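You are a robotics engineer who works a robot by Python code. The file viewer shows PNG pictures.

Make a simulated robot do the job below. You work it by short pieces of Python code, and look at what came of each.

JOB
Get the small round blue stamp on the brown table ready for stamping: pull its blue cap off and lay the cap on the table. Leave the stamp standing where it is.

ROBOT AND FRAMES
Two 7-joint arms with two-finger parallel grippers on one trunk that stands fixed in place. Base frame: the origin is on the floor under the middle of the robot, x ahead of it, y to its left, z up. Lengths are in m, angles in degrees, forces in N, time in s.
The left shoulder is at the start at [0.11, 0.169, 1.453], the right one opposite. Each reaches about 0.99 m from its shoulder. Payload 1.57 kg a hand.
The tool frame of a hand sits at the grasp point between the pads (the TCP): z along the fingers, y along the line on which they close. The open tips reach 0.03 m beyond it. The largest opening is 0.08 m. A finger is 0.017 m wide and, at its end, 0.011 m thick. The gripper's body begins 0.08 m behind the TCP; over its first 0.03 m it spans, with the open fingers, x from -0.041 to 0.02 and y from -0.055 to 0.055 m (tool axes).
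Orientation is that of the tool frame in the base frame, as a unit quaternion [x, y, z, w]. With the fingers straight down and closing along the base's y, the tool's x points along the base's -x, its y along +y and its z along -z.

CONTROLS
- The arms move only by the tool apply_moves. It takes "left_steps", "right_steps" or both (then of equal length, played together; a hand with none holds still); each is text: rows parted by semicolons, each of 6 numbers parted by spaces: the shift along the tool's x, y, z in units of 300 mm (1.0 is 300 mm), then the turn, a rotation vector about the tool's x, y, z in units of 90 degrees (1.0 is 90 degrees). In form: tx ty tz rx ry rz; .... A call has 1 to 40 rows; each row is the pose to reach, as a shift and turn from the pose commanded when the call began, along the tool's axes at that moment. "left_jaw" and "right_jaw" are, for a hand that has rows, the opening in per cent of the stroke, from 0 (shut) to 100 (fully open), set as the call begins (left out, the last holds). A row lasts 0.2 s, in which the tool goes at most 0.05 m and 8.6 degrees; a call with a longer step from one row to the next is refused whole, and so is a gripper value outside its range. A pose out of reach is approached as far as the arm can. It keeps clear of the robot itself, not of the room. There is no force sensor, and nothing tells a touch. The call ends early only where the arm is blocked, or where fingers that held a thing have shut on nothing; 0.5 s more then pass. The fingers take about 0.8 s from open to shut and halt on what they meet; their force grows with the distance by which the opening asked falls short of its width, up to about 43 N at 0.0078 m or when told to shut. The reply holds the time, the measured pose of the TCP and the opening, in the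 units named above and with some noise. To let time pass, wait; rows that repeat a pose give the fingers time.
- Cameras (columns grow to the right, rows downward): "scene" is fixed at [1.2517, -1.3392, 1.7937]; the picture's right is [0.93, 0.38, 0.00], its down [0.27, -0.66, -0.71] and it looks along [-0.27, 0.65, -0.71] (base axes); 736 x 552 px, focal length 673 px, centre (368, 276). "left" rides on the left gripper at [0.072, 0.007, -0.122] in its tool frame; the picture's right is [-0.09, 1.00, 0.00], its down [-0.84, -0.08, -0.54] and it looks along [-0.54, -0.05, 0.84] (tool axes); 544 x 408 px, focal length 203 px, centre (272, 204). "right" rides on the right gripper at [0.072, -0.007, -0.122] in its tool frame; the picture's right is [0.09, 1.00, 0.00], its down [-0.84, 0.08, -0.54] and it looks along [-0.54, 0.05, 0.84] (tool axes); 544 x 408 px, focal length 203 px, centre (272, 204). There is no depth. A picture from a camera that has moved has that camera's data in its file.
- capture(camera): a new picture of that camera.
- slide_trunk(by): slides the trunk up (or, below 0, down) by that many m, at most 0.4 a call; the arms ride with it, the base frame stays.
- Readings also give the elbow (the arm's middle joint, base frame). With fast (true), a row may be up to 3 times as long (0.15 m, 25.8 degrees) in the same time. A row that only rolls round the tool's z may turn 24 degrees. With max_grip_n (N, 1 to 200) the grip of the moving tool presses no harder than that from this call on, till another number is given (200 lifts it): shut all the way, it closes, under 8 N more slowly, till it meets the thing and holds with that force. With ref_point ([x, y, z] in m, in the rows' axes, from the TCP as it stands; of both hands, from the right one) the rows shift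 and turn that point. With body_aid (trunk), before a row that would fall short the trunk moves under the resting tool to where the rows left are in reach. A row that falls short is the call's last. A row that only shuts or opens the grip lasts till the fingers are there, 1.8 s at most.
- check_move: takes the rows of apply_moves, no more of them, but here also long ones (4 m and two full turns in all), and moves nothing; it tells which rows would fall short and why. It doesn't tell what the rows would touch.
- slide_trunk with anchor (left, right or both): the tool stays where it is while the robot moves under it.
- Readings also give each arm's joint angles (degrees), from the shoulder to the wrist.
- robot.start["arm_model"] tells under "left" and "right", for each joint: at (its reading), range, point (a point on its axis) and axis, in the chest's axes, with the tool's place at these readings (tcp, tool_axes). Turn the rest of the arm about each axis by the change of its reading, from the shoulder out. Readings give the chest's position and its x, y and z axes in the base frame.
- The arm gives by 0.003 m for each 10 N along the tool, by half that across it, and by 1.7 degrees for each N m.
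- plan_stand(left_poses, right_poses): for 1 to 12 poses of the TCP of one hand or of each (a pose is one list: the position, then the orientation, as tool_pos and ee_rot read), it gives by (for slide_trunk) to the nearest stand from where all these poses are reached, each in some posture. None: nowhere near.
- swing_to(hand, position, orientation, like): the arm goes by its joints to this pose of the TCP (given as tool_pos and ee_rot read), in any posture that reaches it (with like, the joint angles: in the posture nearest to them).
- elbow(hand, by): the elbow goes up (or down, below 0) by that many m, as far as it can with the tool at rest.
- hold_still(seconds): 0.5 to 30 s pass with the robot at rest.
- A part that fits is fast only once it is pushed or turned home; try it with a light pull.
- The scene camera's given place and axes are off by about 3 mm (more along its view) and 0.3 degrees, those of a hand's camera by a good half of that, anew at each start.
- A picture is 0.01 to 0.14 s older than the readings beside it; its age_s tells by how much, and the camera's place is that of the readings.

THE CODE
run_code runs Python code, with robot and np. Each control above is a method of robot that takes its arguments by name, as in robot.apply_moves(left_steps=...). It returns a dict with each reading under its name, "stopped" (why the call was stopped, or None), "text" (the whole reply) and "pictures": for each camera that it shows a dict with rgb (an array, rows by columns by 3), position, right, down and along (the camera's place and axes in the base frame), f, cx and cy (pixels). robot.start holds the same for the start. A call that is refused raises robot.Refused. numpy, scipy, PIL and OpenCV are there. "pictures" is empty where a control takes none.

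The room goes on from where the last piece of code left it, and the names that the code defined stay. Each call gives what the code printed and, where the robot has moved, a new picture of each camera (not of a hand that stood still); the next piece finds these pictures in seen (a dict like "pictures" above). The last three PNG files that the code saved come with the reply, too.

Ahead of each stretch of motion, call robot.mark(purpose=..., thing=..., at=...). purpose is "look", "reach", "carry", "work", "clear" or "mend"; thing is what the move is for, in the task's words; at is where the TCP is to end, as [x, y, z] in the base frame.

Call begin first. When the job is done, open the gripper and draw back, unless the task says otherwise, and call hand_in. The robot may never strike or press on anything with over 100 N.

Request:
begin()

```text
The code runs in /workdir/runs/start0.
t: 0.0
left_tool_pos: [0.698, 0.1451, 0.9881]
left_ee_rot: [0.001, 1.0, 0.0, -0.001]
left_gripper_width: 0.08
left_joint angles: [-18.7, 35.6, 12.3, -9.3, -7.4, -22.7, -2.4]
left_elbow: [0.5271, 0.1379, 1.3393]
right_tool_pos: [0.5927, -0.3649, 0.987]
right_ee_rot: [-0.001, 1.0, 0.002, -0.001]
right_gripper_width: 0.08
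right_joint angles: [65.3, 16.4, -35.2, 13.3, -44.3, -39.4, -25.3]
right_elbow: [0.4145, -0.2799, 1.2076]
trunk travel left (down, up): [-0.767, 0.123]
chest position: [0.0044, -0.0012, 1.367]
chest axes: [[1.0, -0.0002, -0.0033], [0.0002, 1.0, 0.0007], [0.0033, -0.0007, 1.0]]
at 0 s; pictures: scene, right, left
```

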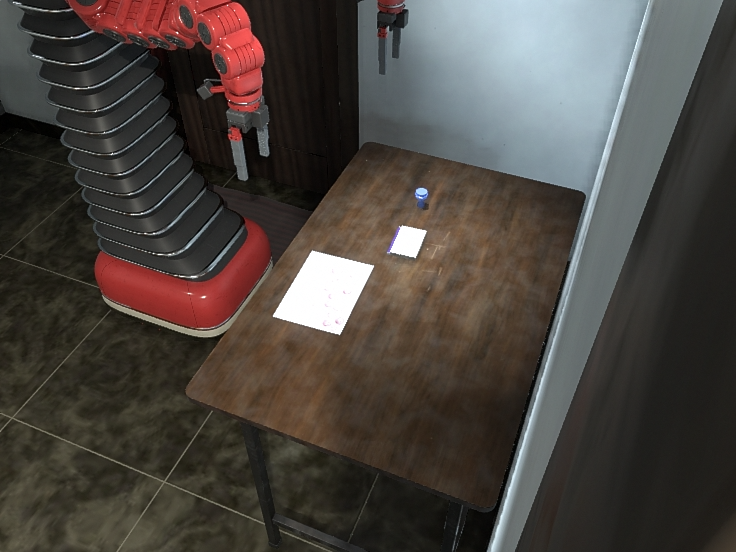

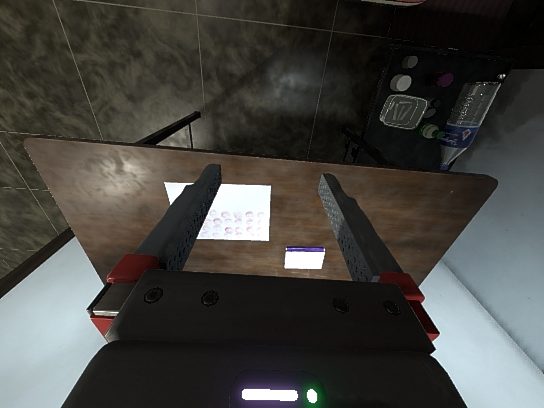

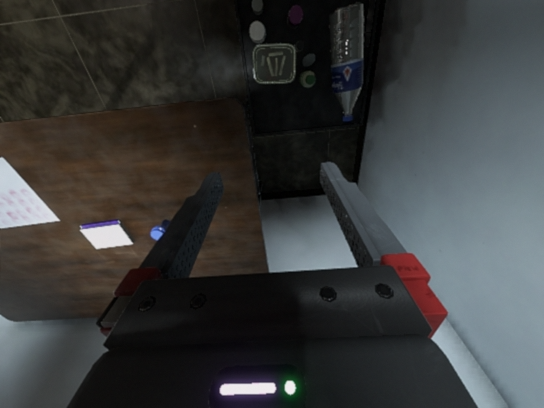

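```python
from PIL import Image
import cv2
S=robot.start
print(S.keys())
for k,p in S['pictures'].items():
    print(k,{a:b for a,b in p.items() if a!='rgb'})
print(S['arm_model'])
def crop(p,box,s,name):
    im=Image.fromarray(p['rgb']).crop(box)
    im=im.resize((im.width*s,im.height*s),Image.BICUBIC); im.save(name)
P=S['pictures']
crop(P['scene'],(392,175,452,225),14,'a.png')
crop(P['left'],(130,205,190,255),14,'b.png')
```

```text
dict_keys(['stopped', 'text', 't', 'left_tool_pos', 'left_ee_rot', 'left_gripper_width', 'left_joint angles', 'left_elbow', 'right_tool_pos', 'right_ee_rot', 'right_gripper_width', 'right_joint angles', 'right_elbow', 'trunk travel left (down, up)', 'chest position', 'chest axes', 'pictures', 'arm_model'])
scene {'position': array([ 1.2517, -1.3392,  1.7937]), 'right': array([0.9253, 0.3791, 0.    ]), 'down': array([ 0.2688, -0.6561, -0.7052]), 'along': array([-0.2674,  0.6526, -0.709 ]), 'f': 673.2, 'cx': 368.0, 'cy': 276.0, 'age_s': 0.023}
right {'position': array([ 0.5195, -0.3709,  1.1102]), 'right': array([-0.0915,  0.9958,  0.0014]), 'down': array([0.8378, 0.0762, 0.5406]), 'along': array([ 0.5382,  0.0506, -0.8413]), 'f': 202.8, 'cx': 272.0, 'cy': 204.0, 'age_s': 0.031}
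left {'position': array([0.6253, 0.149 , 1.1103]), 'right': array([0.0944, 0.9956, 0.    ]), 'down': array([ 0.8365, -0.0793,  0.5423]), 'along': array([ 0.5399, -0.0512, -0.8402]), 'f': 202.8, 'cx': 272.0, 'cy': 204.0, 'age_s': 0.049}
{'left': {'at': [-18.68, 35.56, 12.3, -9.28, -7.36, -22.7, -2.36], 'range': [[-141.0, 141.0], [-24.0, 37.0], [-36.0, 36.0], [-17.0, 37.0], [-164.0, 164.0], [-39.0, 39.0], [-172.0, 172.0]], 'point': [[0.1052, 0.1703, 0.0858], [0.189, 0.1421, -0.0644], [0.2961, 0.1188, -0.0313], [0.5217, 0.1392, -0.0255], [0.5752, 0.1413, -0.0466], [0.6896, 0.1456, -0.1598], [0.69, 0.1456, -0.2198]], 'axis': [[-0.0033, 0.0007, 1.0], [-0.9608, -2.842, -0.0013], [-0.55, 0.1851, 1.914], [0.3449, -3.9559, 0.4816], [-0.9294, -0.0363, 0.3673], [0.1187, -2.9976, 0.0039], [-0.0061, 0.0011, 1.0]], 'slides': [False, False, False, False, False, False, False], 'tcp': [0.691, 0.1454, -0.3748], 'tool_axes': [[-1.0, 0.0016, -0.0061], [0.0016, 1.0, -0.0011], [0.0061, -0.0011, -1.0]]}, 'right': {'at': [65.3, 16.4, -35.22, 13.3, -44.31, -39.42, -25.32], 'range': [[-141.0, 141.0], [-24.0, 37.0], [-36.0, 36.0], [-17.0, 37.0], [-164.0, 164.0], [-39.0, 39.0], [-172.0, 172.0]], 'point': [[0.1052, -0.1684, 0.086], [0.1256, -0.2116, -0.1025], [0.1891, -0.2698, -0.1706], [0.4111, -0.2806, -0.1582], [0.4568, -0.3023, -0.1306], [0.5845, -0.3627, -0.1597], [0.5848, -0.3627, -0.2197]], 'axis': [[0.0033, -0.0007, -1.0], [-2.7254, -1.2537, -0.0082], [-0.5411, 1.1862, -1.5167], [-0.016, -3.1535, -2.4607], [0.7934, -0.377, 0.4779], [-1.2843, -2.7112, -0.0065], [0.0056, -0.0002, -1.0]], 'slides': [False, False, False, False, False, False, False], 'tcp': [0.5857, -0.3628, -0.3747], 'tool_axes': [[-1.0, 0.0004, -0.0056], [0.0004, 1.0, -0.0002], [0.0056, -0.0002, -1.0]]}}
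at 0 s; pictures: a.png, b.png
```

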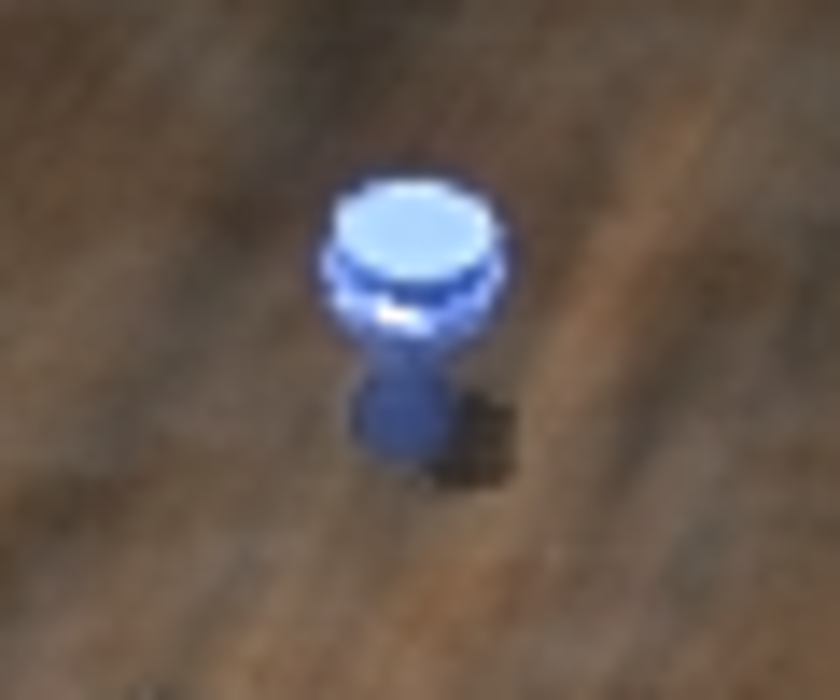

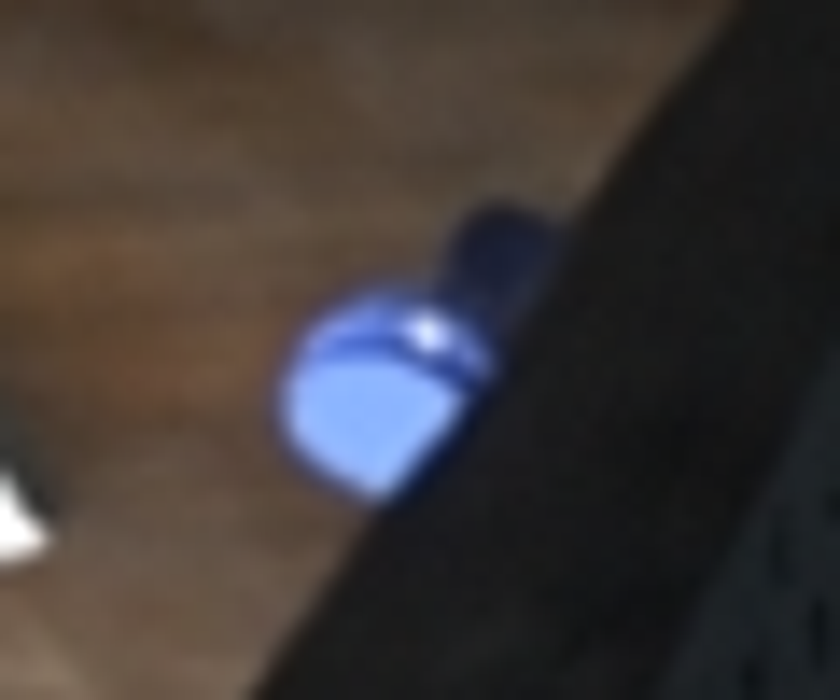

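```python
from scipy.spatial.transform import Rotation as Rot, Slerp
np.set_printoptions(precision=4,suppress=True)
def ray(p,u,v):
    d=p['along']+p['right']*(u-p['cx'])/p['f']+p['down']*(v-p['cy'])/p['f']
    return np.array(p['position']),d/np.linalg.norm(d)
def tri(*rs):
    A=np.zeros((3,3));b=np.zeros(3)
    for o,d in rs:
        M=np.eye(3)-np.outer(d,d);A+=M;b+=M@o
    x=np.linalg.solve(A,b)
    return x,[float(np.linalg.norm(np.cross(x-o,d))) for o,d in rs]
def proj(p,x):
    d=np.array(x)-p['position'];z=d@p['along']
    return np.stack([p['cx']+p['f']*(d@p['right'])/z,p['cy']+p['f']*(d@p['down'])/z],-1)
def onz(p,u,v,z):
    o,d=ray(p,u,v);return o+d*(z-o[2])/d[2]
def avg(cam,n=8):
    ps=[robot.capture(camera=cam)['pictures'][cam] for i in range(n)]
    q=dict(ps[-1]);q['rgb']=np.mean([p['rgb'] for p in ps],0).round().astype(np.uint8)
    for k in ['position','right','down','along']: q[k]=np.mean([p[k] for p in ps],0)
    return q
A0={c:avg(c,6) for c in ['scene','left','right']}
print('top',tri(ray(P['scene'],392+415/14,175+230/14),ray(P['left'],130+376/14,205+425/14)))
print('foot',tri(ray(P['scene'],392+404/14,175+420/14),ray(P['left'],130+505/14,205+255/14)))
crop(A0['scene'],(260,170,460,345),5,'a.png')
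crop(A0['left'],(0,130,200,280),5,'b.png')
crop(A0['right'],(150,160,350,290),5,'c.png')
```

```text
top (array([ 0.884 , -0.1113,  0.7963]), [0.002879328903094004, 0.0028793289030939868])
foot (array([ 0.8846, -0.111 ,  0.7549]), [0.002534862885598698, 0.0025348628855988526])
at 0 s; pictures: a.png, b.png, c.png
```

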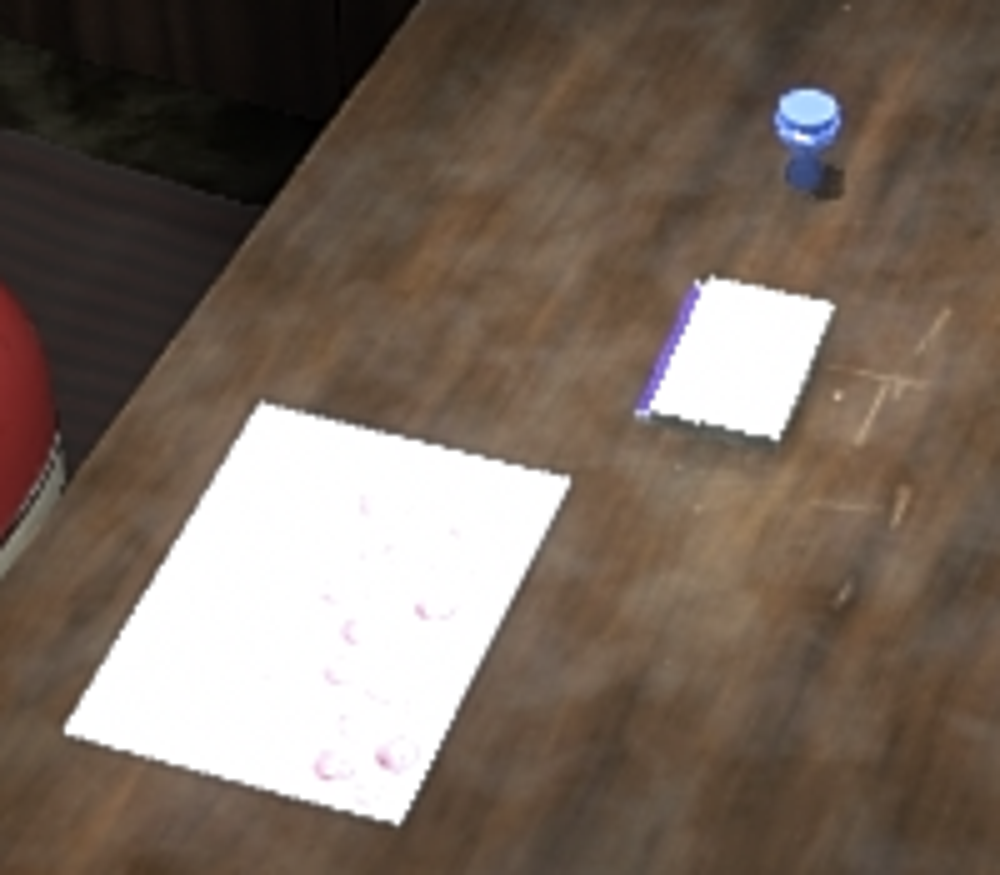

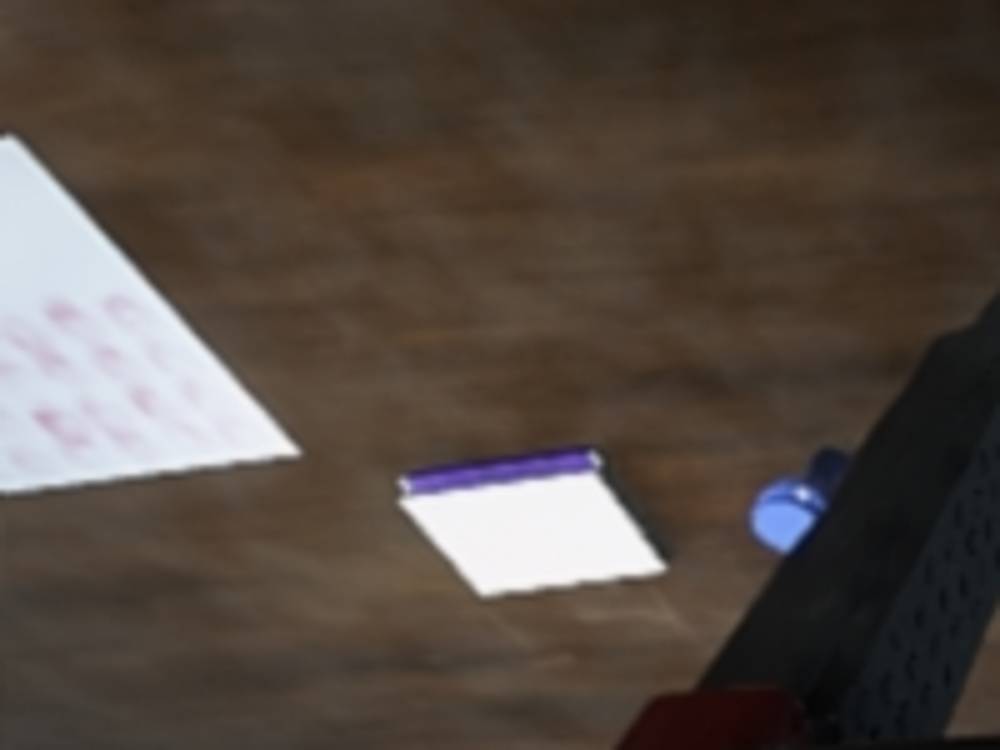

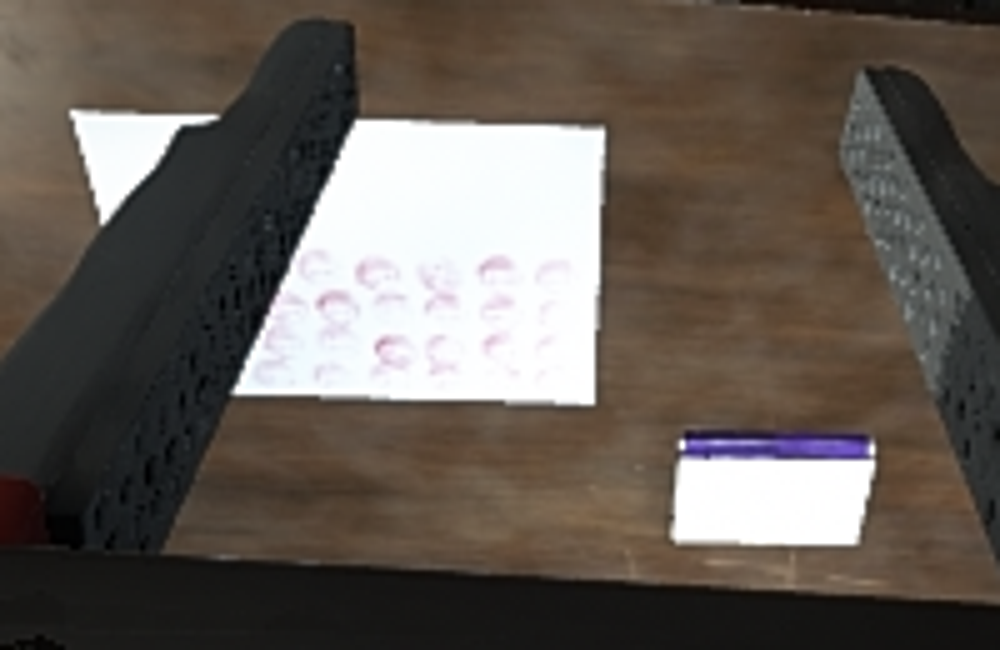

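```python
def sc(u,v): return ray(A0['scene'],260+u/5,170+v/5)
def le(u,v): return ray(A0['left'],0+u/5,130+v/5)
def ri(u,v): return ray(A0['right'],150+u/5,160+v/5)
for n,rs in {'paperA':[sc(260,401),le(10,132),ri(606,127)],'paperB':[sc(572,478),le(302,455),ri(595,405)],'paperC':[sc(63,732),ri(70,110)],
 'pad1':[sc(835,303),le(668,571),ri(860,545)],'pad2':[sc(779,440),le(482,598),ri(672,543)],'pad3':[sc(636,413),le(400,481),ri(680,439)]}.items():
    print(n,tri(*rs), tri(*rs[-2:]))
for uv in [(366,141),(587,194),(185,394),(493,514)]: print(onz(A0['scene'],*uv,0.745))
```

```text
paperA (array([ 0.7072, -0.3536,  0.7514]), [0.0031410731279445134, 0.001383081617451877, 0.0020114637092121116]) (array([ 0.7059, -0.355 ,  0.7511]), [0.0002831963327936782, 0.0002831963327937421])
paperB (array([ 0.8573, -0.3459,  0.7506]), [0.0027454719288045664, 0.0012175733606515833, 0.002018388750392141]) (array([ 0.8561, -0.3469,  0.7503]), [0.0007908430236326364, 0.0007908430236327473])
paperC (array([ 0.7193, -0.5642,  0.7509]), [0.0023024692492629984, 0.002302469249262919]) (array([ 0.7193, -0.5642,  0.7509]), [0.0023024692492629984, 0.002302469249262919])
pad1 (array([ 0.9307, -0.2034,  0.7624]), [0.003040589563084354, 0.002106524138475459, 0.0017798928800438478]) (array([ 0.9283, -0.2041,  0.7631]), [0.0007113314990346394, 0.0007113314990347706])
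pad2 (array([ 0.938 , -0.2998,  0.7626]), [0.0023349634970803806, 0.0013941375736741242, 0.0020003023448693573]) (array([ 0.9365, -0.3004,  0.7627]), [0.0011431754861843792, 0.0011431754861843434])
pad3 (array([ 0.8707, -0.3031,  0.7569]), [0.0032674192171744188, 0.0011638443156327949, 0.0028420799130360304]) (array([ 0.8697, -0.3045,  0.756 ]), [0.0012654369500737887, 0.0012654369500736202])
[0.653  0.1076 0.745 ]
[1.2532 0.1012 0.745 ]
[ 0.6574 -0.7919  0.745 ]
[ 1.2511 -0.8018  0.745 ]
at 0 s; pictures: none, as the robot has not moved
```

```python
def ori(yaw,pitch):
    # fingers point along heading yaw, pitched down by pitch; camera (tool x) on top / outward
    y=np.radians(yaw);p=np.radians(pitch)
    z=np.array([np.cos(y)*np.cos(p),np.sin(y)*np.cos(p),-np.sin(p)])
    x=np.array([np.cos(y)*np.sin(p),np.sin(y)*np.sin(p),np.cos(p)])
    return Rot.from_matrix(np.c_[x,np.cross(z,x),z])
def orid(yaw,pitch): # camera underneath / toward the robot
    return ori(yaw,pitch)*Rot.from_euler('z',180,degrees=True)
print(orid(0,90).as_quat())
st=np.array([0.883,-0.112,0.75])
def pose(R,p,off=0.0): return list(np.array(p)-off*R.as_matrix()[:,2])+list(R.as_quat())
for f in (orid,ori):
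  for pit in (90,80,70,60,45,15):
    r=robot.plan_stand(right_poses=[pose(f(5,pit),st+[0,0,0.04],0.03),pose(f(5,pit),st+[0,0,0.08],0.03)])
    print('R',f.__name__,pit,r['text'])
for yaw in (-20,-40,-60,-75,-90):
    r=robot.plan_stand(left_poses=[pose(ori(yaw,25),st+[0,0,0.015],0.02),pose(ori(yaw,25),st+[0,0,0.015],0.1)])
    print('L',yaw,r['text'])
crop(A0['scene'],(170,0,430,200),4,'a.png')
```

```text
[ 0. -1.  0. -0.]
R orid 90 by: None
R orid 80 by: None
R orid 70 by: None
R orid 60 by: None
R orid 45 by: -0.4
R orid 15 by: -0.3
R ori 90 by: None
R ori 80 by: None
R ori 70 by: None
R ori 60 by: None
R ori 45 by: -0.4
R ori 15 by: -0.3
L -20 by: -0.5
L -40 by: -0.5
L -60 by: None
L -75 by: None
L -90 by: None
at 0 s; pictures: scene, a.png
```

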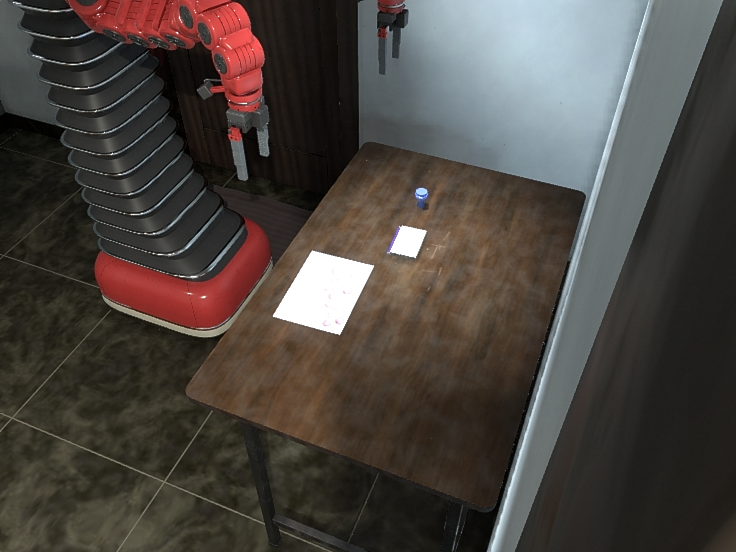

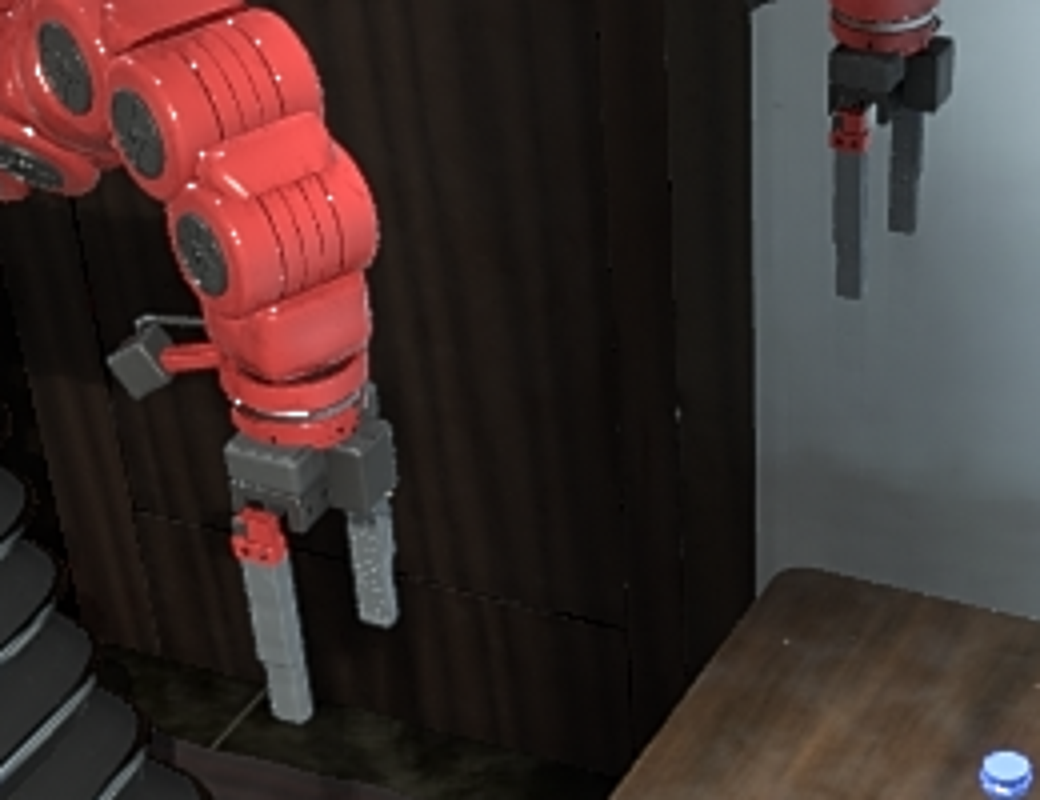

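```python
from scipy.optimize import least_squares
AM=S['arm_model']
def fk(side,q,chest):
    m=AM[side];R=np.eye(3);t=np.zeros(3);pts=[]
    for i in range(7):
        p=np.array(m['point'][i]);a=np.array(m['axis'][i])
        pts.append(R@p+t+chest)
        Ri=Rot.from_rotvec(a*np.radians(q[i]-m['at'][i])).as_matrix()
        t=t+R@(p-Ri@p);R=R@Ri
    return R@np.array(m['tcp'])+t+chest,Rot.from_matrix(R@np.array(m['tool_axes']).T),np.array(pts)
def ik(side,p,R,chest,q0,w=1e-5):
    m=AM[side];lo,hi=np.array(m['range']).T
    g=np.linalg.norm(m['axis'],axis=1)
    q0=np.clip(q0,lo+1e-3,hi-1e-3)
    def f(q):
        a,b,_=fk(side,q,chest)
        return np.r_[a-p,0.2*(b*R.inv()).as_rotvec(),w*g*(q-q0)]
    r=least_squares(f,q0,bounds=(lo,hi),max_nfev=60)
    return r.x,np.linalg.norm(r.fun[:6])
C0=np.array(S['chest position'])
for yaw in (-15,-20,-25,-30,-35,-40,-45,-50):
    r=robot.plan_stand(left_poses=[pose(ori(yaw,20),st+[0,0,0.014],0.02)])
    print('L hold',yaw,r['text'],'| L cap',robot.plan_stand(left_poses=[pose(ori(yaw,12),st+[0,0,0.048],0.02)])['text'])
for yaw in (20,30,40,45,50,55,60,65):
    r=robot.plan_stand(right_poses=[pose(ori(yaw,12),st+[0,0,0.048],0.02)])
    print('R cap',yaw,r['text'],'| R hold',robot.plan_stand(right_poses=[pose(ori(yaw,20),st+[0,0,0.014],0.02)])['text'])
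def rowto(p0,R0,p,R):
    return np.r_[R0.inv().apply(np.array(p)-p0)/0.3,np.degrees((R0.inv()*R).as_rotvec())/90]
def fmt(rows): return '; '.join(' '.join('%.5f'%v for v in r) for r in rows)
pL=np.array(S['left_tool_pos']);RL=Rot.from_quat(S['left_ee_rot'])
print(robot.check_move(left_steps=fmt([rowto(pL,RL,[0.8,-0.05,1.25],ori(-30,20))]))['text'])
```

```text
L hold -15 by: -0.5 | L cap by: -0.5
L hold -20 by: -0.5 | L cap by: -0.5
L hold -25 by: -0.5 | L cap by: -0.5
L hold -30 by: -0.5 | L cap by: -0.5
L hold -35 by: -0.5 | L cap by: -0.5
L hold -40 by: -0.6 | L cap by: -0.5
L hold -45 by: -0.6 | L cap by: -0.6
L hold -50 by: -0.5 | L cap by: -0.6
R cap 20 by: -0.4 | R hold by: -0.4
R cap 30 by: -0.4 | R hold by: -0.4
R cap 40 by: -0.5 | R hold by: -0.5
R cap 45 by: -0.6 | R hold by: -0.6
R cap 50 by: -0.5 | R hold by: None
R cap 55 by: None | R hold by: None
R cap 60 by: None | R hold by: None
R cap 65 by: None | R hold by: None
every row is in reach
at 0 s; pictures: scene
```

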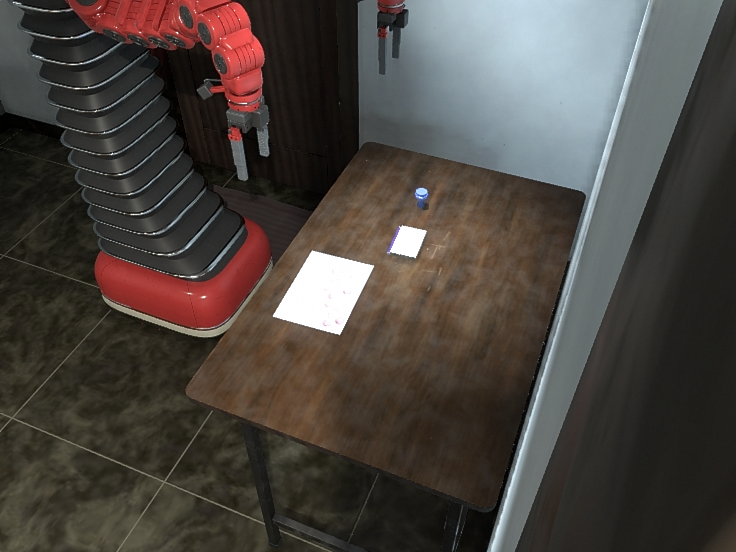

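```python
rng=np.random.default_rng(0)
def sols(side,p,R,chest,n=25):
    lo,hi=np.array(AM[side]['range']).T;out=[]
    for i in range(n):
        q,e=ik(side,p,R,chest,rng.uniform(lo,hi))
        if e<1e-3 and not any(np.abs(q-o).max()<12 for o in out): out.append(q)
    return sorted(out,key=lambda q:q[0])
for dz in (-0.5,-0.55):
  C=C0+[0,0,dz]
  for side,R,h in (('left',ori(-42,20),0.014),('right',ori(35,12),0.048)):
    p=np.array(pose(R,st+[0,0,h],0.02)[:3])
    print(dz,side)
    for q in sols(side,p,R,C):
        pts=fk(side,q,C)[2]
        print(q.round(0),pts[2].round(2),pts[3].round(2),pts[4].round(2),pts[5].round(2))
```

```text
-0.5 left
[-30.  37.  16.  -3.  47. -16. 116.] [0.28 0.08 0.84] [0.51 0.09 0.86] [0.57 0.09 0.87] [0.72 0.04 0.84]
[ -28.   37.    7.   -8. -115.    9.  -78.] [0.29 0.09 0.84] [0.51 0.03 0.87] [0.56 0.02 0.86] [0.72 0.04 0.84]
[ -22.   31.    4.    1. -137.   13.  -47.] [0.3  0.1  0.81] [0.52 0.05 0.77] [0.57 0.03 0.78] [0.72 0.04 0.84]
[-20.  31.   8.   8.  38. -22. 146.] [0.3  0.11 0.81] [0.53 0.09 0.77] [0.57 0.09 0.8 ] [0.72 0.04 0.84]
[ -4.  37.  -4.  -4.  54. -13. 125.] [0.3  0.17 0.84] [0.52 0.12 0.87] [0.58 0.11 0.88] [0.72 0.04 0.84]
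[ -4.  32.  -5.   7.  32. -19. 152.] [0.31 0.17 0.81] [0.53 0.12 0.78] [0.58 0.11 0.81] [0.72 0.04 0.84]
[  -1.   33.  -12.   -2. -139.    9.  -41.] [0.31 0.18 0.82] [0.52 0.09 0.79] [0.57 0.06 0.79] [0.72 0.04 0.84]
-0.5 right
-0.55 left
[-29.  35.  14.   3.  38. -21. 137.] [0.29 0.09 0.78] [0.52 0.08 0.79] [0.57 0.08 0.81] [0.72 0.04 0.84]
[ -23.   34.    4.   -1. -138.   13.  -47.] [0.3  0.1  0.78] [0.52 0.04 0.77] [0.57 0.03 0.78] [0.72 0.04 0.84]
[ -10.   34.   -6.   -1. -141.   12.  -39.] [0.31 0.15 0.78] [0.52 0.07 0.77] [0.57 0.05 0.77] [0.72 0.04 0.84]
[ -2.  37.  -6.  -0.  40. -16. 144.] [0.3  0.17 0.79] [0.52 0.12 0.82] [0.58 0.11 0.84] [0.72 0.04 0.84]
-0.55 right
at 0 s; pictures: none, as the robot has not moved
```

```python
def Rx(a): c,s=np.cos(a),np.sin(a);return np.array([[1,0,0],[0,c,-s],[0,s,c]])
def Ry(a): c,s=np.cos(a),np.sin(a);return np.array([[c,0,s],[0,1,0],[-s,0,c]])
def Rz(a): c,s=np.cos(a),np.sin(a);return np.array([[c,-s,0],[s,c,0],[0,0,1]])
def chain(side,q,L):
    sg=1 if side=='left' else -1
    q=np.radians(q);p=np.array(AM[side]['point'][0]);H=[p.copy()]
    R=Ry(-0.0033)@Rz(sg*q[0]+(L[11] if sg>0 else L[12]))
    p=p+R@[L[0],0,-L[1]]
    def adv(d):
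        nonlocal p; p=p-R[:,2]*d
    for i in range(3): H.append(p.copy());R=R@Ry(-q[1]);adv(L[2] if i<2 else L[3])
    for i in range(2): H.append(p.copy());R=R@Rx(sg*q[2]);adv(L[4] if i<1 else L[5])
    for i in range(4): H.append(p.copy());R=R@Ry(-q[3]);adv(L[6] if i<3 else L[7])
    H.append(p.copy());R=R@Rz(sg*q[4]);adv(L[8])
    for i in range(3): H.append(p.copy());R=R@Ry(-q[5]);adv(L[9] if i<2 else 0.06)
    H.append(p.copy());R=R@Rz(sg*q[6]);adv(L[10])
    return p,R@np.diag([-1,1,-1]),np.array(H)
def res(L):
    o=[]
    for s in AM:
        p,R,H=chain(s,AM[s]['at'],L)
        o+=list(p-AM[s]['tcp'])+list((H[[0,3,5,9,10,13,14]]-AM[s]['point']).ravel())+list(0.1*(R-np.array(AM[s]['tool_axes']).T).ravel())
    return np.array(o)
r=least_squares(res,[0,0.1,.0576,.0576,.0576,.0576,.0576,.0576,.0545,.0576,.155,0,0]);LL=r.x;print(LL,np.abs(r.fun).max())
def fk(side,q,chest):
    p,R,H=chain(side,q,LL);return p+chest,Rot.from_matrix(R),H+chest
for dz in (-0.45,-0.5,-0.55):
  C=C0+[0,0,dz]
  for side,R,h in (('left',ori(-42,20),0.014),('right',ori(35,12),0.048)):
    p=np.array(pose(R,st+[0,0,h],0.02)[:3])
    print(dz,side)
    for q in sols(side,p,R,C,16):
        pts=fk(side,q,C)[2]
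        print(q.round(0),pts[5].round(2),pts[9].round(2),pts[11].round(2),pts[12].round(2),pts[13].round(2))
```

```text
[ 0.0003  0.0852  0.0574  0.0577  0.0575  0.0574  0.0576  0.0576  0.0545
  0.0576  0.155  -0.0002 -0.    ] 0.00015243551141203016
-0.45 left
[ -23.   26.   10.    8. -131.   18.  -45.] [0.28 0.11 0.81] [0.51 0.09 0.81] [0.61 0.08 0.85] [0.67 0.06 0.85] [0.72 0.04 0.84]
[-21.  26.   8.   8.  47. -18. 137.] [0.28 0.11 0.81] [0.51 0.09 0.81] [0.61 0.08 0.84] [0.67 0.06 0.85] [0.72 0.04 0.84]
[ -2.  26.  -5.   8.  36. -17. 142.] [0.29 0.16 0.81] [0.51 0.11 0.81] [0.62 0.09 0.84] [0.67 0.07 0.85] [0.72 0.04 0.84]
[  8.  37. -14.  -9.  91.  -9.  90.] [0.31 0.18 0.9 ] [0.52 0.11 0.92] [0.62 0.09 0.88] [0.67 0.07 0.86] [0.72 0.04 0.84]
[ 18.  33. -19.  -2.  54.  -9. 126.] [0.3  0.21 0.86] [0.52 0.13 0.87] [0.62 0.09 0.87] [0.67 0.07 0.86] [0.72 0.04 0.84]
-0.45 right
[-141.  -24.   20.   -9. -140.  -18.  131.] [ 0.26 -0.26  0.79] [ 0.48 -0.26  0.79] [ 0.59 -0.27  0.84] [ 0.64 -0.27  0.85] [ 0.69 -0.24  0.85]
[-141.  -24.   20.   -9.   40.   17.  -49.] [ 0.26 -0.26  0.79] [ 0.48 -0.26  0.79] [ 0.59 -0.27  0.84] [ 0.64 -0.27  0.85] [ 0.69 -0.24  0.85]
[-14.  23.  19.  10.  74. -21. 127.] [ 0.28 -0.15  0.79] [ 0.49 -0.23  0.78] [ 0.58 -0.26  0.83] [ 0.64 -0.26  0.85] [ 0.69 -0.24  0.85]
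[ -13.   23.   19.   11. -107.   21.  -53.] [ 0.28 -0.15  0.79] [ 0.49 -0.24  0.78] [ 0.58 -0.26  0.83] [ 0.64 -0.26  0.85] [ 0.69 -0.24  0.85]
[ 21.  22.  -7.  13.  47. -20. 135.] [ 0.27 -0.22  0.78] [ 0.49 -0.25  0.77] [ 0.59 -0.27  0.83] [ 0.64 -0.26  0.84] [ 0.69 -0.24  0.85]
[ 40.  24. -21.   9.  40. -17. 131.] [ 0.26 -0.27  0.79] [ 0.48 -0.27  0.79] [ 0.59 -0.27  0.84] [ 0.64 -0.27  0.85] [ 0.69 -0.24  0.85]
[  42.   24.  -22.    8. -139.   17.  -50.] [ 0.25 -0.27  0.8 ] [ 0.48 -0.27  0.8 ] [ 0.59 -0.28  0.84] [ 0.64 -0.27  0.85] [ 0.69 -0.24  0.85]
-0.5 left
[-31.  29.  15.   5.  49. -19. 132.] [0.28 0.08 0.78] [0.51 0.08 0.81] [0.61 0.08 0.84] [0.67 0.06 0.85] [0.72 0.04 0.84]
[ -30.   29.   14.    6. -132.   19.  -46.] [0.28 0.09 0.78] [0.51 0.08 0.8 ] [0.61 0.08 0.84] [0.67 0.06 0.85] [0.72 0.04 0.84]
[ -1.  28.  -6.   8.  34. -18. 146.] [0.3  0.16 0.77] [0.52 0.11 0.79] [0.62 0.09 0.84] [0.67 0.07 0.85] [0.72 0.04 0.84]
[  12.   30.  -15.    5. -147.   15.  -34.] [0.3  0.19 0.79] [0.52 0.12 0.81] [0.62 0.09 0.85] [0.67 0.07 0.85] [0.72 0.04 0.84]
[  15.   37.  -18.   -6. -111.    9.  -62.] [0.3  0.2  0.85] [0.51 0.12 0.88] [0.62 0.09 0.87] [0.67 0.07 0.86] [0.72 0.04 0.84]
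-0.5 right
[ -33.   31.   30.    3. -112.   22.  -71.] [ 0.28 -0.09  0.8 ] [ 0.49 -0.2   0.82] [ 0.58 -0.25  0.85] [ 0.64 -0.26  0.85] [ 0.69 -0.24  0.85]
[-23.  27.  25.   8.  72. -22. 124.] [ 0.29 -0.12  0.76] [ 0.49 -0.22  0.78] [ 0.58 -0.26  0.83] [ 0.64 -0.26  0.85] [ 0.69 -0.24  0.85]
[   6.   24.    5.   13. -124.   22.  -41.] [ 0.28 -0.19  0.74] [ 0.5  -0.25  0.75] [ 0.59 -0.27  0.82] [ 0.64 -0.26  0.84] [ 0.69 -0.24  0.85]
[ 13.  24.  -1.  14.  51. -22. 140.] [ 0.28 -0.21  0.74] [ 0.5  -0.25  0.75] [ 0.59 -0.27  0.82] [ 0.64 -0.26  0.84] [ 0.69 -0.24  0.85]
[  27.   25.  -12.   12. -138.   21.  -41.] [ 0.27 -0.24  0.75] [ 0.5  -0.26  0.76] [ 0.59 -0.27  0.82] [ 0.64 -0.27  0.84] [ 0.69 -0.24  0.85]
[ 53.  37. -29.  -3. -91.  11. -76.] [ 0.25 -0.3   0.84] [ 0.48 -0.28  0.87] [ 0.59 -0.28  0.86] [ 0.64 -0.27  0.86] [ 0.69 -0.24  0.85]
-0.55 left
[ -37.   36.   19.   -1. -136.   17.  -58.] [0.28 0.07 0.79] [0.5  0.07 0.83] [0.61 0.07 0.85] [0.67 0.06 0.85] [0.72 0.04 0.84]
[ -26.   31.   12.    6. -137.   20.  -42.] [0.29 0.09 0.75] [0.51 0.08 0.79] [0.61 0.08 0.84] [0.67 0.06 0.85] [0.72 0.04 0.84]
[-22.  30.   9.   7.  41. -20. 141.] [0.29 0.11 0.74] [0.52 0.09 0.78] [0.62 0.08 0.84] [0.67 0.06 0.85] [0.72 0.04 0.84]
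[  -8.   30.   -1.    8. -144.   19.  -33.] [0.3  0.14 0.74] [0.52 0.1  0.78] [0.62 0.09 0.83] [0.67 0.07 0.85] [0.72 0.04 0.84]
[  2.  30.  -8.   6.  33. -18. 149.] [0.3  0.17 0.74] [0.52 0.11 0.79] [0.62 0.09 0.84] [0.67 0.07 0.85] [0.72 0.04 0.84]
[  14.   37.  -17.   -3. -126.   12.  -45.] [0.3 0.2 0.8] [0.51 0.13 0.85] [0.62 0.09 0.86] [0.67 0.07 0.86] [0.72 0.04 0.84]
-0.55 right
[ -19.   29.   22.    9. -115.   24.  -50.] [ 0.29 -0.13  0.73] [ 0.5  -0.22  0.77] [ 0.59 -0.26  0.83] [ 0.64 -0.26  0.84] [ 0.69 -0.24  0.85]
[  -5.   27.   13.   12. -120.   23.  -41.] [ 0.3  -0.17  0.71] [ 0.5  -0.24  0.75] [ 0.59 -0.27  0.82] [ 0.64 -0.26  0.84] [ 0.69 -0.24  0.85]
[ 24.  27.  -9.  12.  44. -22. 144.] [ 0.28 -0.24  0.71] [ 0.5  -0.26  0.75] [ 0.59 -0.27  0.82] [ 0.64 -0.27  0.84] [ 0.69 -0.24  0.85]
[  29.   27.  -13.   11. -138.   21.  -37.] [ 0.28 -0.25  0.72] [ 0.5  -0.27  0.75] [ 0.59 -0.28  0.82] [ 0.64 -0.27  0.84] [ 0.69 -0.24  0.85]
[ 46.  31. -24.   5.  49. -16. 138.] [ 0.26 -0.29  0.75] [ 0.48 -0.29  0.79] [ 0.59 -0.28  0.84] [ 0.64 -0.27  0.85] [ 0.69 -0.24  0.85]
[  52.   37.  -27.   -1. -104.   12.  -60.] [ 0.25 -0.3   0.8 ] [ 0.48 -0.29  0.84] [ 0.59 -0.28  0.85] [ 0.64 -0.27  0.85] [ 0.69 -0.24  0.85]
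at 0 s; pictures: none, as the robot has not moved
```

```python
pR=np.array(S['right_tool_pos']);RR=Rot.from_quat(S['right_ee_rot'])
def ease(n,r=0.25):
    t=(np.arange(n)+0.5)/n;v=np.minimum(1,np.minimum(t,1-t)/r+0.15);return np.cumsum(v)/v.sum()
def path(p0,R0,p1,R1,n):
    s=ease(n);rv=(R0.inv()*R1).as_rotvec()
    return [(np.array(p0)+(np.array(p1)-p0)*u,R0*Rot.from_rotvec(rv*u)) for u in s]
def rows(p0,R0,pa): return fmt([rowto(p0,R0,p,R) for p,R in pa])
RLh=ori(-42,20);RRc=ori(36,12)
def hd(yaw): return np.array([np.cos(np.radians(yaw)),np.sin(np.radians(yaw)),0])
pL1=st-0.105*hd(-42);pL1[2]=0.985
pR1=st-0.125*hd(36);pR1[2]=0.985
paL=path(pL,RL,pL1,RLh,23);paR=path(pR,RR,pR1,RRc,23)
print(pL1,pR1)
print(robot.check_move(left_steps=rows(pL,RL,paL),right_steps=rows(pR,RR,paR))['text'])
for side,pa in (('left',paL),('right',paR)):
    q=np.array(AM[side]['at'])
    for i,(p,R) in enumerate(pa):
        q,e=ik(side,p,R,C0,q,1e-4)
        if i%3==1:print(side,i,q.round(0),round(e,4))
    for dz in np.arange(0,-0.41,-0.05):
        q,e=ik(side,p,R,C0+[0,0,dz],q,5e-5);print(round(dz,2),q.round(0),round(e,4))
for up in (0.4,0.45,0.48):
  a=np.array(pose(RLh,st+[0,0,0.014+up],0.02)[:3]);b=np.array(pose(RRc,st+[0,0,0.048+up],0.02)[:3])
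  try: print(up,robot.check_move(left_steps=rows(pL,RL,paL+[(a,RLh)]),right_steps=rows(pR,RR,paR+[(b,RRc)]),left_jaw=20,right_jaw=45)['text'])
  except Exception as e: print(e);print(up,robot.check_move(left_steps=rows(pL,RL,paL+[(a,RLh)]),right_steps=rows(pR,RR,paR+[(b,RRc)]))['text'])
```

```text
[ 0.805  -0.0417  0.985 ] [ 0.7819 -0.1855  0.985 ]
left hand would fall short: row 6, 7, 8, 9, 10, 11, 12, 13, 14, 15, 16, 17, 18, 19, 20, 21, 22, 23 (row 6: the arm can't take that pose from this posture; short by 0.013 m and 8.0 degrees; another posture of the arm reaches the last pose; with body_aid the robot looks for a place from which the rows are in reach)
right hand would fall short: row 10, 11, 12, 13, 14, 15, 16, 17, 18 (row 10: the arm can't take that pose from this posture; short by 0.013 m and 7.0 degrees; another posture of the arm reaches the last pose; with body_aid the robot looks for a place from which the rows are in reach)
left 1 [-14.  34.   9.  -7.  -1. -25.   0.] 0.0002
left 4 [ -1.  30.   2.  -0.  13. -30.  16.] 0.003
left 7 [  3.  28.   1.   0.  27. -29.  31.] 0.0115
left 10 [  4.  27.   2.  -0.  40. -27.  45.] 0.0106
left 13 [  4.  26.   2.  -1.  54. -24.  56.] 0.0021
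left 16 [ 18.  28. -10.  -7.  76. -16.  53.] 0.0003
left 19 [ 28.  26. -19.  -7.  97. -11.  53.] 0.0001
left 22 [ 30.  25. -22.  -6. 105.  -8.  52.] 0.0
0.0 [ 30.  25. -22.  -6. 105.  -8.  52.] 0.0
-0.05 [ 39.  27. -28.  -7. 107.  -7.  57.] 0.0
-0.1 [ 44.  31. -33.  -7. 110.  -7.  64.] 0.0
-0.15 [ 42.  37. -36. -10. 131.  -9.  61.] 0.0009
-0.2 [ 46.  37. -36.  -7. 102.  -8.  91.] 0.0098
-0.25 [ 47.  24. -36.   7.  14. -16. 148.] 0.001
-0.3 [ 46.  27. -35.   8.  17. -18. 154.] 0.0
-0.35 [ 43.  29. -32.   8.  22. -19. 159.] 0.0
-0.4 [ 38.  32. -29.   9.  28. -20. 163.] 0.0
right 1 [ 66.  19. -32.  11. -30. -39. -15.] 0.0002
right 4 [ 54.  23. -20.   9.   1. -38.   4.] 0.0003
right 7 [ 36.  26.  -5.   3.  27. -35.  15.] 0.0006
right 10 [ 28.  27.   2.   0.  42. -32.  26.] 0.0075
right 13 [ 28.  25.   2.  -1.  57. -30.  40.] 0.0051
right 16 [ 25.  27.   3.  -7.  75. -25.  38.] 0.0005
right 19 [ 17.  29.   6. -13.  98. -22.  31.] 0.0001
right 22 [ 13.  30.   7. -15. 109. -22.  29.] 0.0
0.0 [ 13.  30.   7. -15. 109. -22.  29.] 0.0
-0.05 [  2.  33.  17. -17.  98. -22.  29.] 0.0002
-0.1 [ -9.  36.  28. -17.  82. -21.  35.] 0.0001
-0.15 [-22.  37.  36. -13.  68. -22.  51.] 0.0108
-0.2 [-24.  37.  36.  -9.  64. -24.  65.] 0.0252
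-0.25 [-27.  37.  36.  -6.  60. -26.  78.] 0.0334
-0.3 [-29.  37.  36.  -2.  56. -28.  92.] 0.0352
-0.35 [-23.  22.  36.  13.  92. -26. 136.] 0.0003
-0.4 [-22.  26.  34.  13.  84. -28. 139.] 0.0
0.4 left hand would fall short: row 6, 7, 8, 9, 10, 11, 12, 13, 14, 15, 16, 17, 18, 19, 20, 21, 22, 23, 24 (row 6: the arm can't take that pose from this posture; short by 0.013 m and 8.0 degrees; another posture of the arm reaches the last pose; with body_aid the robot looks for a place from which the rows are in reach)
right hand would fall short: row 10, 11, 12, 13, 14, 15, 16, 17, 18, 19 (row 10: the arm can't take that pose from this posture; short by 0.013 m and 7.0 degrees; another posture of the arm reaches the last pose; with body_aid the robot looks for a place from which the rows are in reach)
0.45 left hand would fall short: row 6, 7, 8, 9, 10, 11, 12, 13, 14, 15, 16, 17, 18, 19, 20, 21, 22, 23, 24 (row 6: the arm can't take that pose from this posture; short by 0.013 m and 8.0 degrees; another posture of the arm reaches the last pose; with body_aid the robot looks for a place from which the rows are in reach)
right hand would fall short: row 10, 11, 12, 13, 14, 15, 16, 17, 18, 19 (row 10: the arm can't take that pose from this posture; short by 0.013 m and 7.0 degrees; another posture of the arm reaches the last pose; with body_aid the robot looks for a place from which the rows are in reach)
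0.48 left hand would fall short: row 6, 7, 8, 9, 10, 11, 12, 13, 14, 15, 16, 17, 18, 19, 20, 21, 22, 23, 24 (row 6: the arm can't take that pose from this posture; short by 0.013 m and 8.0 degrees; another posture of the arm reaches the last pose; with body_aid the robot looks for a place from which the rows are in reach)
right hand would fall short: row 10, 11, 12, 13, 14, 15, 16, 17, 18, 19 (row 10: the arm can't take that pose from this posture; short by 0.013 m and 7.0 degrees; another posture of the arm reaches the last pose; with body_aid the robot looks for a place from which the rows are in reach)
at 0 s; pictures: scene
```

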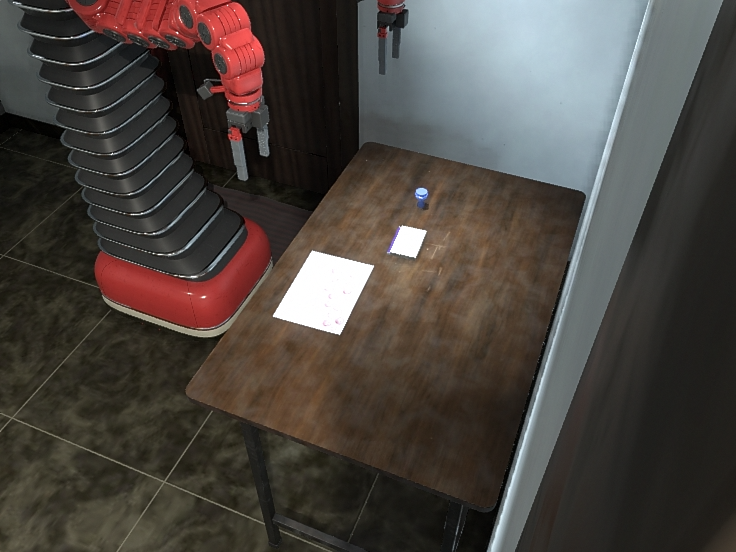

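```python
DZ=-0.47
RLh=ori(-42,20);RRc=ori(36,20)
pL1=st-0.085*hd(-42);pL1[2]=0.80-DZ
pR1=st-0.105*hd(36);pR1[2]=0.83-DZ
qL,e=ik('left',pL1,RLh,C0,np.array([-8,25,0,12,38,-21,140.]));print(qL,e)
qR,e=ik('right',pR1,RRc,C0,np.array([25,22,-8,15,45,-23,138.]));print(qR,e)
for side,q1 in (('left',qL),('right',qR)):
    q0=np.array(AM[side]['at'])
    for u in np.linspace(0,1,6): print(side,fk(side,q0+(q1-q0)*u,C0)[0])
    print((fk(side,q1,C0+[0,0,DZ])[2]).round(3))
print(ik('left',np.array(pose(RLh,st+[0,0,0.014],0.02)[:3]),RLh,C0+[0,0,DZ],qL))
print(ik('right',np.array(pose(RRc,st+[0,0,0.05],0.02)[:3]),RRc,C0+[0,0,DZ],qR))
```

```text
[ -6.2588  22.1297   1.108   17.2562  37.2505 -24.5473 154.0773] 2.161008123458994e-06
[ 28.2346  22.1024  -8.1656  18.9348  41.9227 -29.3805 149.0487] 1.817772544149891e-06
left [0.6955 0.1444 0.9922]
left [0.7754 0.1321 1.0238]
left [0.8344 0.0994 1.0703]
left [0.8643 0.0504 1.1289]
left [ 0.86   -0.0053  1.1967]
left [ 0.8198 -0.0551  1.27  ]
[[0.11  0.169 0.983]
 [0.11  0.169 0.898]
 [0.132 0.167 0.844]
 [0.172 0.162 0.804]
 [0.224 0.157 0.781]
 [0.277 0.152 0.758]
 [0.329 0.148 0.735]
 [0.387 0.144 0.729]
 [0.443 0.14  0.74 ]
 [0.494 0.136 0.767]
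 [0.534 0.132 0.808]
 [0.572 0.129 0.847]
 [0.621 0.11  0.871]
 [0.67  0.08  0.874]
 [0.712 0.042 0.853]]
right [ 0.5901 -0.3638  0.9923]
right [ 0.6523 -0.3366  1.0054]
right [ 0.7122 -0.3061  1.0451]
right [ 0.7624 -0.2697  1.1108]
right [ 0.7938 -0.2254  1.1984]
right [ 0.7981 -0.1737  1.3   ]
[[ 0.11  -0.17   0.983]
 [ 0.11  -0.17   0.898]
 [ 0.129 -0.18   0.845]
 [ 0.165 -0.199  0.804]
 [ 0.211 -0.224  0.781]
 [ 0.261 -0.241  0.758]
 [ 0.313 -0.251  0.736]
 [ 0.369 -0.264  0.732]
 [ 0.423 -0.278  0.747]
 [ 0.469 -0.293  0.779]
 [ 0.501 -0.305  0.825]
 [ 0.532 -0.318  0.868]
 [ 0.581 -0.313  0.898]
 [ 0.635 -0.292  0.904]
 [ 0.68  -0.259  0.883]]
(array([ -9.8333,  26.1398,   0.3391,   8.7743,  39.0405, -18.0381,
       142.3132]), np.float64(5.373042476011561e-06))
(array([ 18.8892,  25.5112,  -5.6387,  11.8261,  42.7005, -23.1677,
       140.8245]), np.float64(3.790689996657971e-06))
at 0 s; pictures: none, as the robot has not moved
```

```python
print('dark thing',tri(ray(P['left'],275,63),ray(P['right'],402,111)),tri(ray(P['left'],346,74),ray(P['right'],465,135)))
def show(r): print(r['stopped']);print(r['text'])
robot.mark(purpose='reach',thing='blue stamp',at=[float(v) for v in pL1])
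r=robot.swing_to(hand='left',position=pL1.tolist(),orientation=RLh.as_quat().tolist(),like=qL.tolist());show(r)
robot.mark(purpose='reach',thing='blue cap',at=[float(v) for v in pR1])
r=robot.swing_to(hand='right',position=pR1.tolist(),orientation=RRc.as_quat().tolist(),like=qR.tolist());show(r)
```

```text
dark thing (array([0.5966, 0.1625, 0.2229]), [0.00067328477042546, 0.0006732847704253329]) (array([0.6508, 0.3958, 0.3028]), [0.0003875443304815786, 0.00038754433048143353])
None
t: 4.3
left_tool_pos: [0.82, -0.0544, 1.2696]
left_ee_rot: [0.765, -0.294, 0.534, 0.207]
left_gripper_width: 0.08
left_joint angles: [-33.2, 22.6, 23.0, 14.4, 59.8, -23.3, 149.0]
left_elbow: [0.4764, 0.1323, 1.2539]
right_tool_pos: [0.5927, -0.3647, 0.9873]
right_ee_rot: [-0.001, 1.0, 0.002, -0.001]
right_gripper_width: 0.08
right_joint angles: [66.1, 16.5, -35.5, 13.0, -43.9, -39.3, -24.7]
right_elbow: [0.4147, -0.2845, 1.2086]
trunk travel left (down, up): [-0.767, 0.123]
chest position: [0.0041, -0.0014, 1.3671]
chest axes: [[1.0, 0.0, -0.0032], [0.0, 1.0, 0.0008], [0.0032, -0.0008, 1.0]]
None
t: 8.7
left_tool_pos: [0.8205, -0.0547, 1.2698]
left_ee_rot: [0.765, -0.294, 0.535, 0.206]
left_gripper_width: 0.08
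left_joint angles: [-33.3, 22.7, 23.0, 14.3, 59.7, -23.3, 148.9]
left_elbow: [0.4801, 0.1312, 1.2536]
right_tool_pos: [0.7982, -0.1739, 1.3]
right_ee_rot: [0.779, 0.255, 0.545, -0.177]
right_gripper_width: 0.08
right_joint angles: [32.0, 22.1, -11.5, 19.1, 38.4, -29.7, 148.8]
right_elbow: [0.4657, -0.2895, 1.2486]
trunk travel left (down, up): [-0.767, 0.123]
chest position: [0.0045, -0.0012, 1.3668]
chest axes: [[1.0, 0.0, -0.0034], [0.0, 1.0, 0.0007], [0.0034, -0.0007, 1.0]]
at 9 s; pictures: scene, right, left
```

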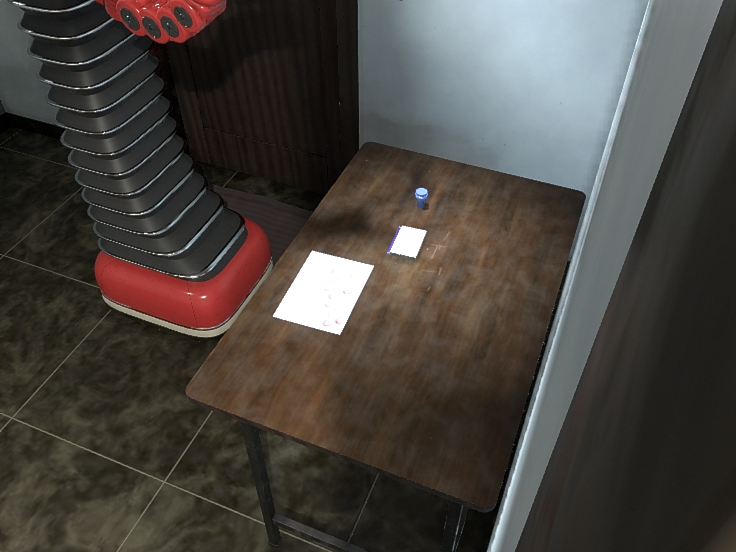

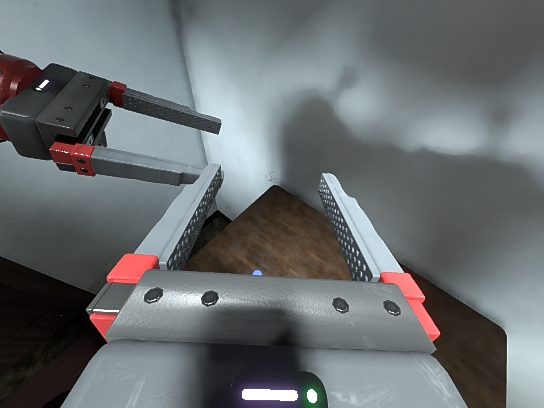

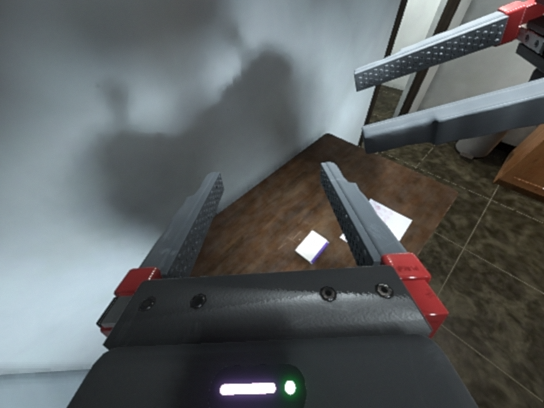

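```python
cmd={'left':(pL1.copy(),RLh),'right':(pR1.copy(),RRc)}
a=np.array(pose(RLh,st+[0,0,0.014-DZ],0.02)[:3]);b=np.array(pose(RRc,st+[0,0,0.049-DZ],0.024)[:3])
try: print(robot.check_move(left_steps=rows(pL1,RLh,[(a,RLh)]),right_steps=rows(pR1,RRc,[(b,RRc)]),left_jaw=20,right_jaw=45)['text'])
except Exception as e: print(e)
A1={c:avg(c,4) for c in ['scene','left','right']}
robot.mark(purpose='reach',thing='blue stamp',at=[float(v) for v in pL1+[0,0,DZ]])
r=robot.slide_trunk(by=-0.4);show(r)
A2={c:avg(c,6) for c in ['scene','left','right']}
def cropat(p,x,h,s,name):
    u,v=proj(p,x).round().astype(int);box=(u-h,v-h,u+h,v+h);crop(p,box,s,name);print(name,box,s);return box
cropat(A2['left'],st+[0,0,0.025],30,14,'a.png');cropat(A2['right'],st+[0,0,0.025],30,14,'b.png')
```

```text
every row is in reach
None
t: 14.3
left_tool_pos: [0.8189, -0.0536, 0.8713]
left_ee_rot: [0.766, -0.293, 0.534, 0.206]
left_gripper_width: 0.08
left_joint angles: [-32.7, 22.7, 22.6, 14.4, 59.3, -23.3, 149.0]
left_elbow: [0.4794, 0.134, 0.8545]
right_tool_pos: [0.7976, -0.1727, 0.9005]
right_ee_rot: [0.779, 0.253, 0.545, -0.177]
right_gripper_width: 0.08
right_joint angles: [29.2, 22.1, -9.1, 19.2, 41.0, -29.6, 149.5]
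right_elbow: [0.4673, -0.2924, 0.849]
trunk travel left (down, up): [-0.367, 0.523]
chest position: [0.0033, -0.0004, 0.9685]
chest axes: [[1.0, 0.0002, -0.0034], [-0.0002, 1.0, 0.0005], [0.0034, -0.0005, 1.0]]
a.png (np.int64(247), np.int64(162), np.int64(307), np.int64(222)) 14
b.png (np.int64(238), np.int64(164), np.int64(298), np.int64(224)) 14
at 14 s; pictures: scene, right, left, a.png, b.png
```

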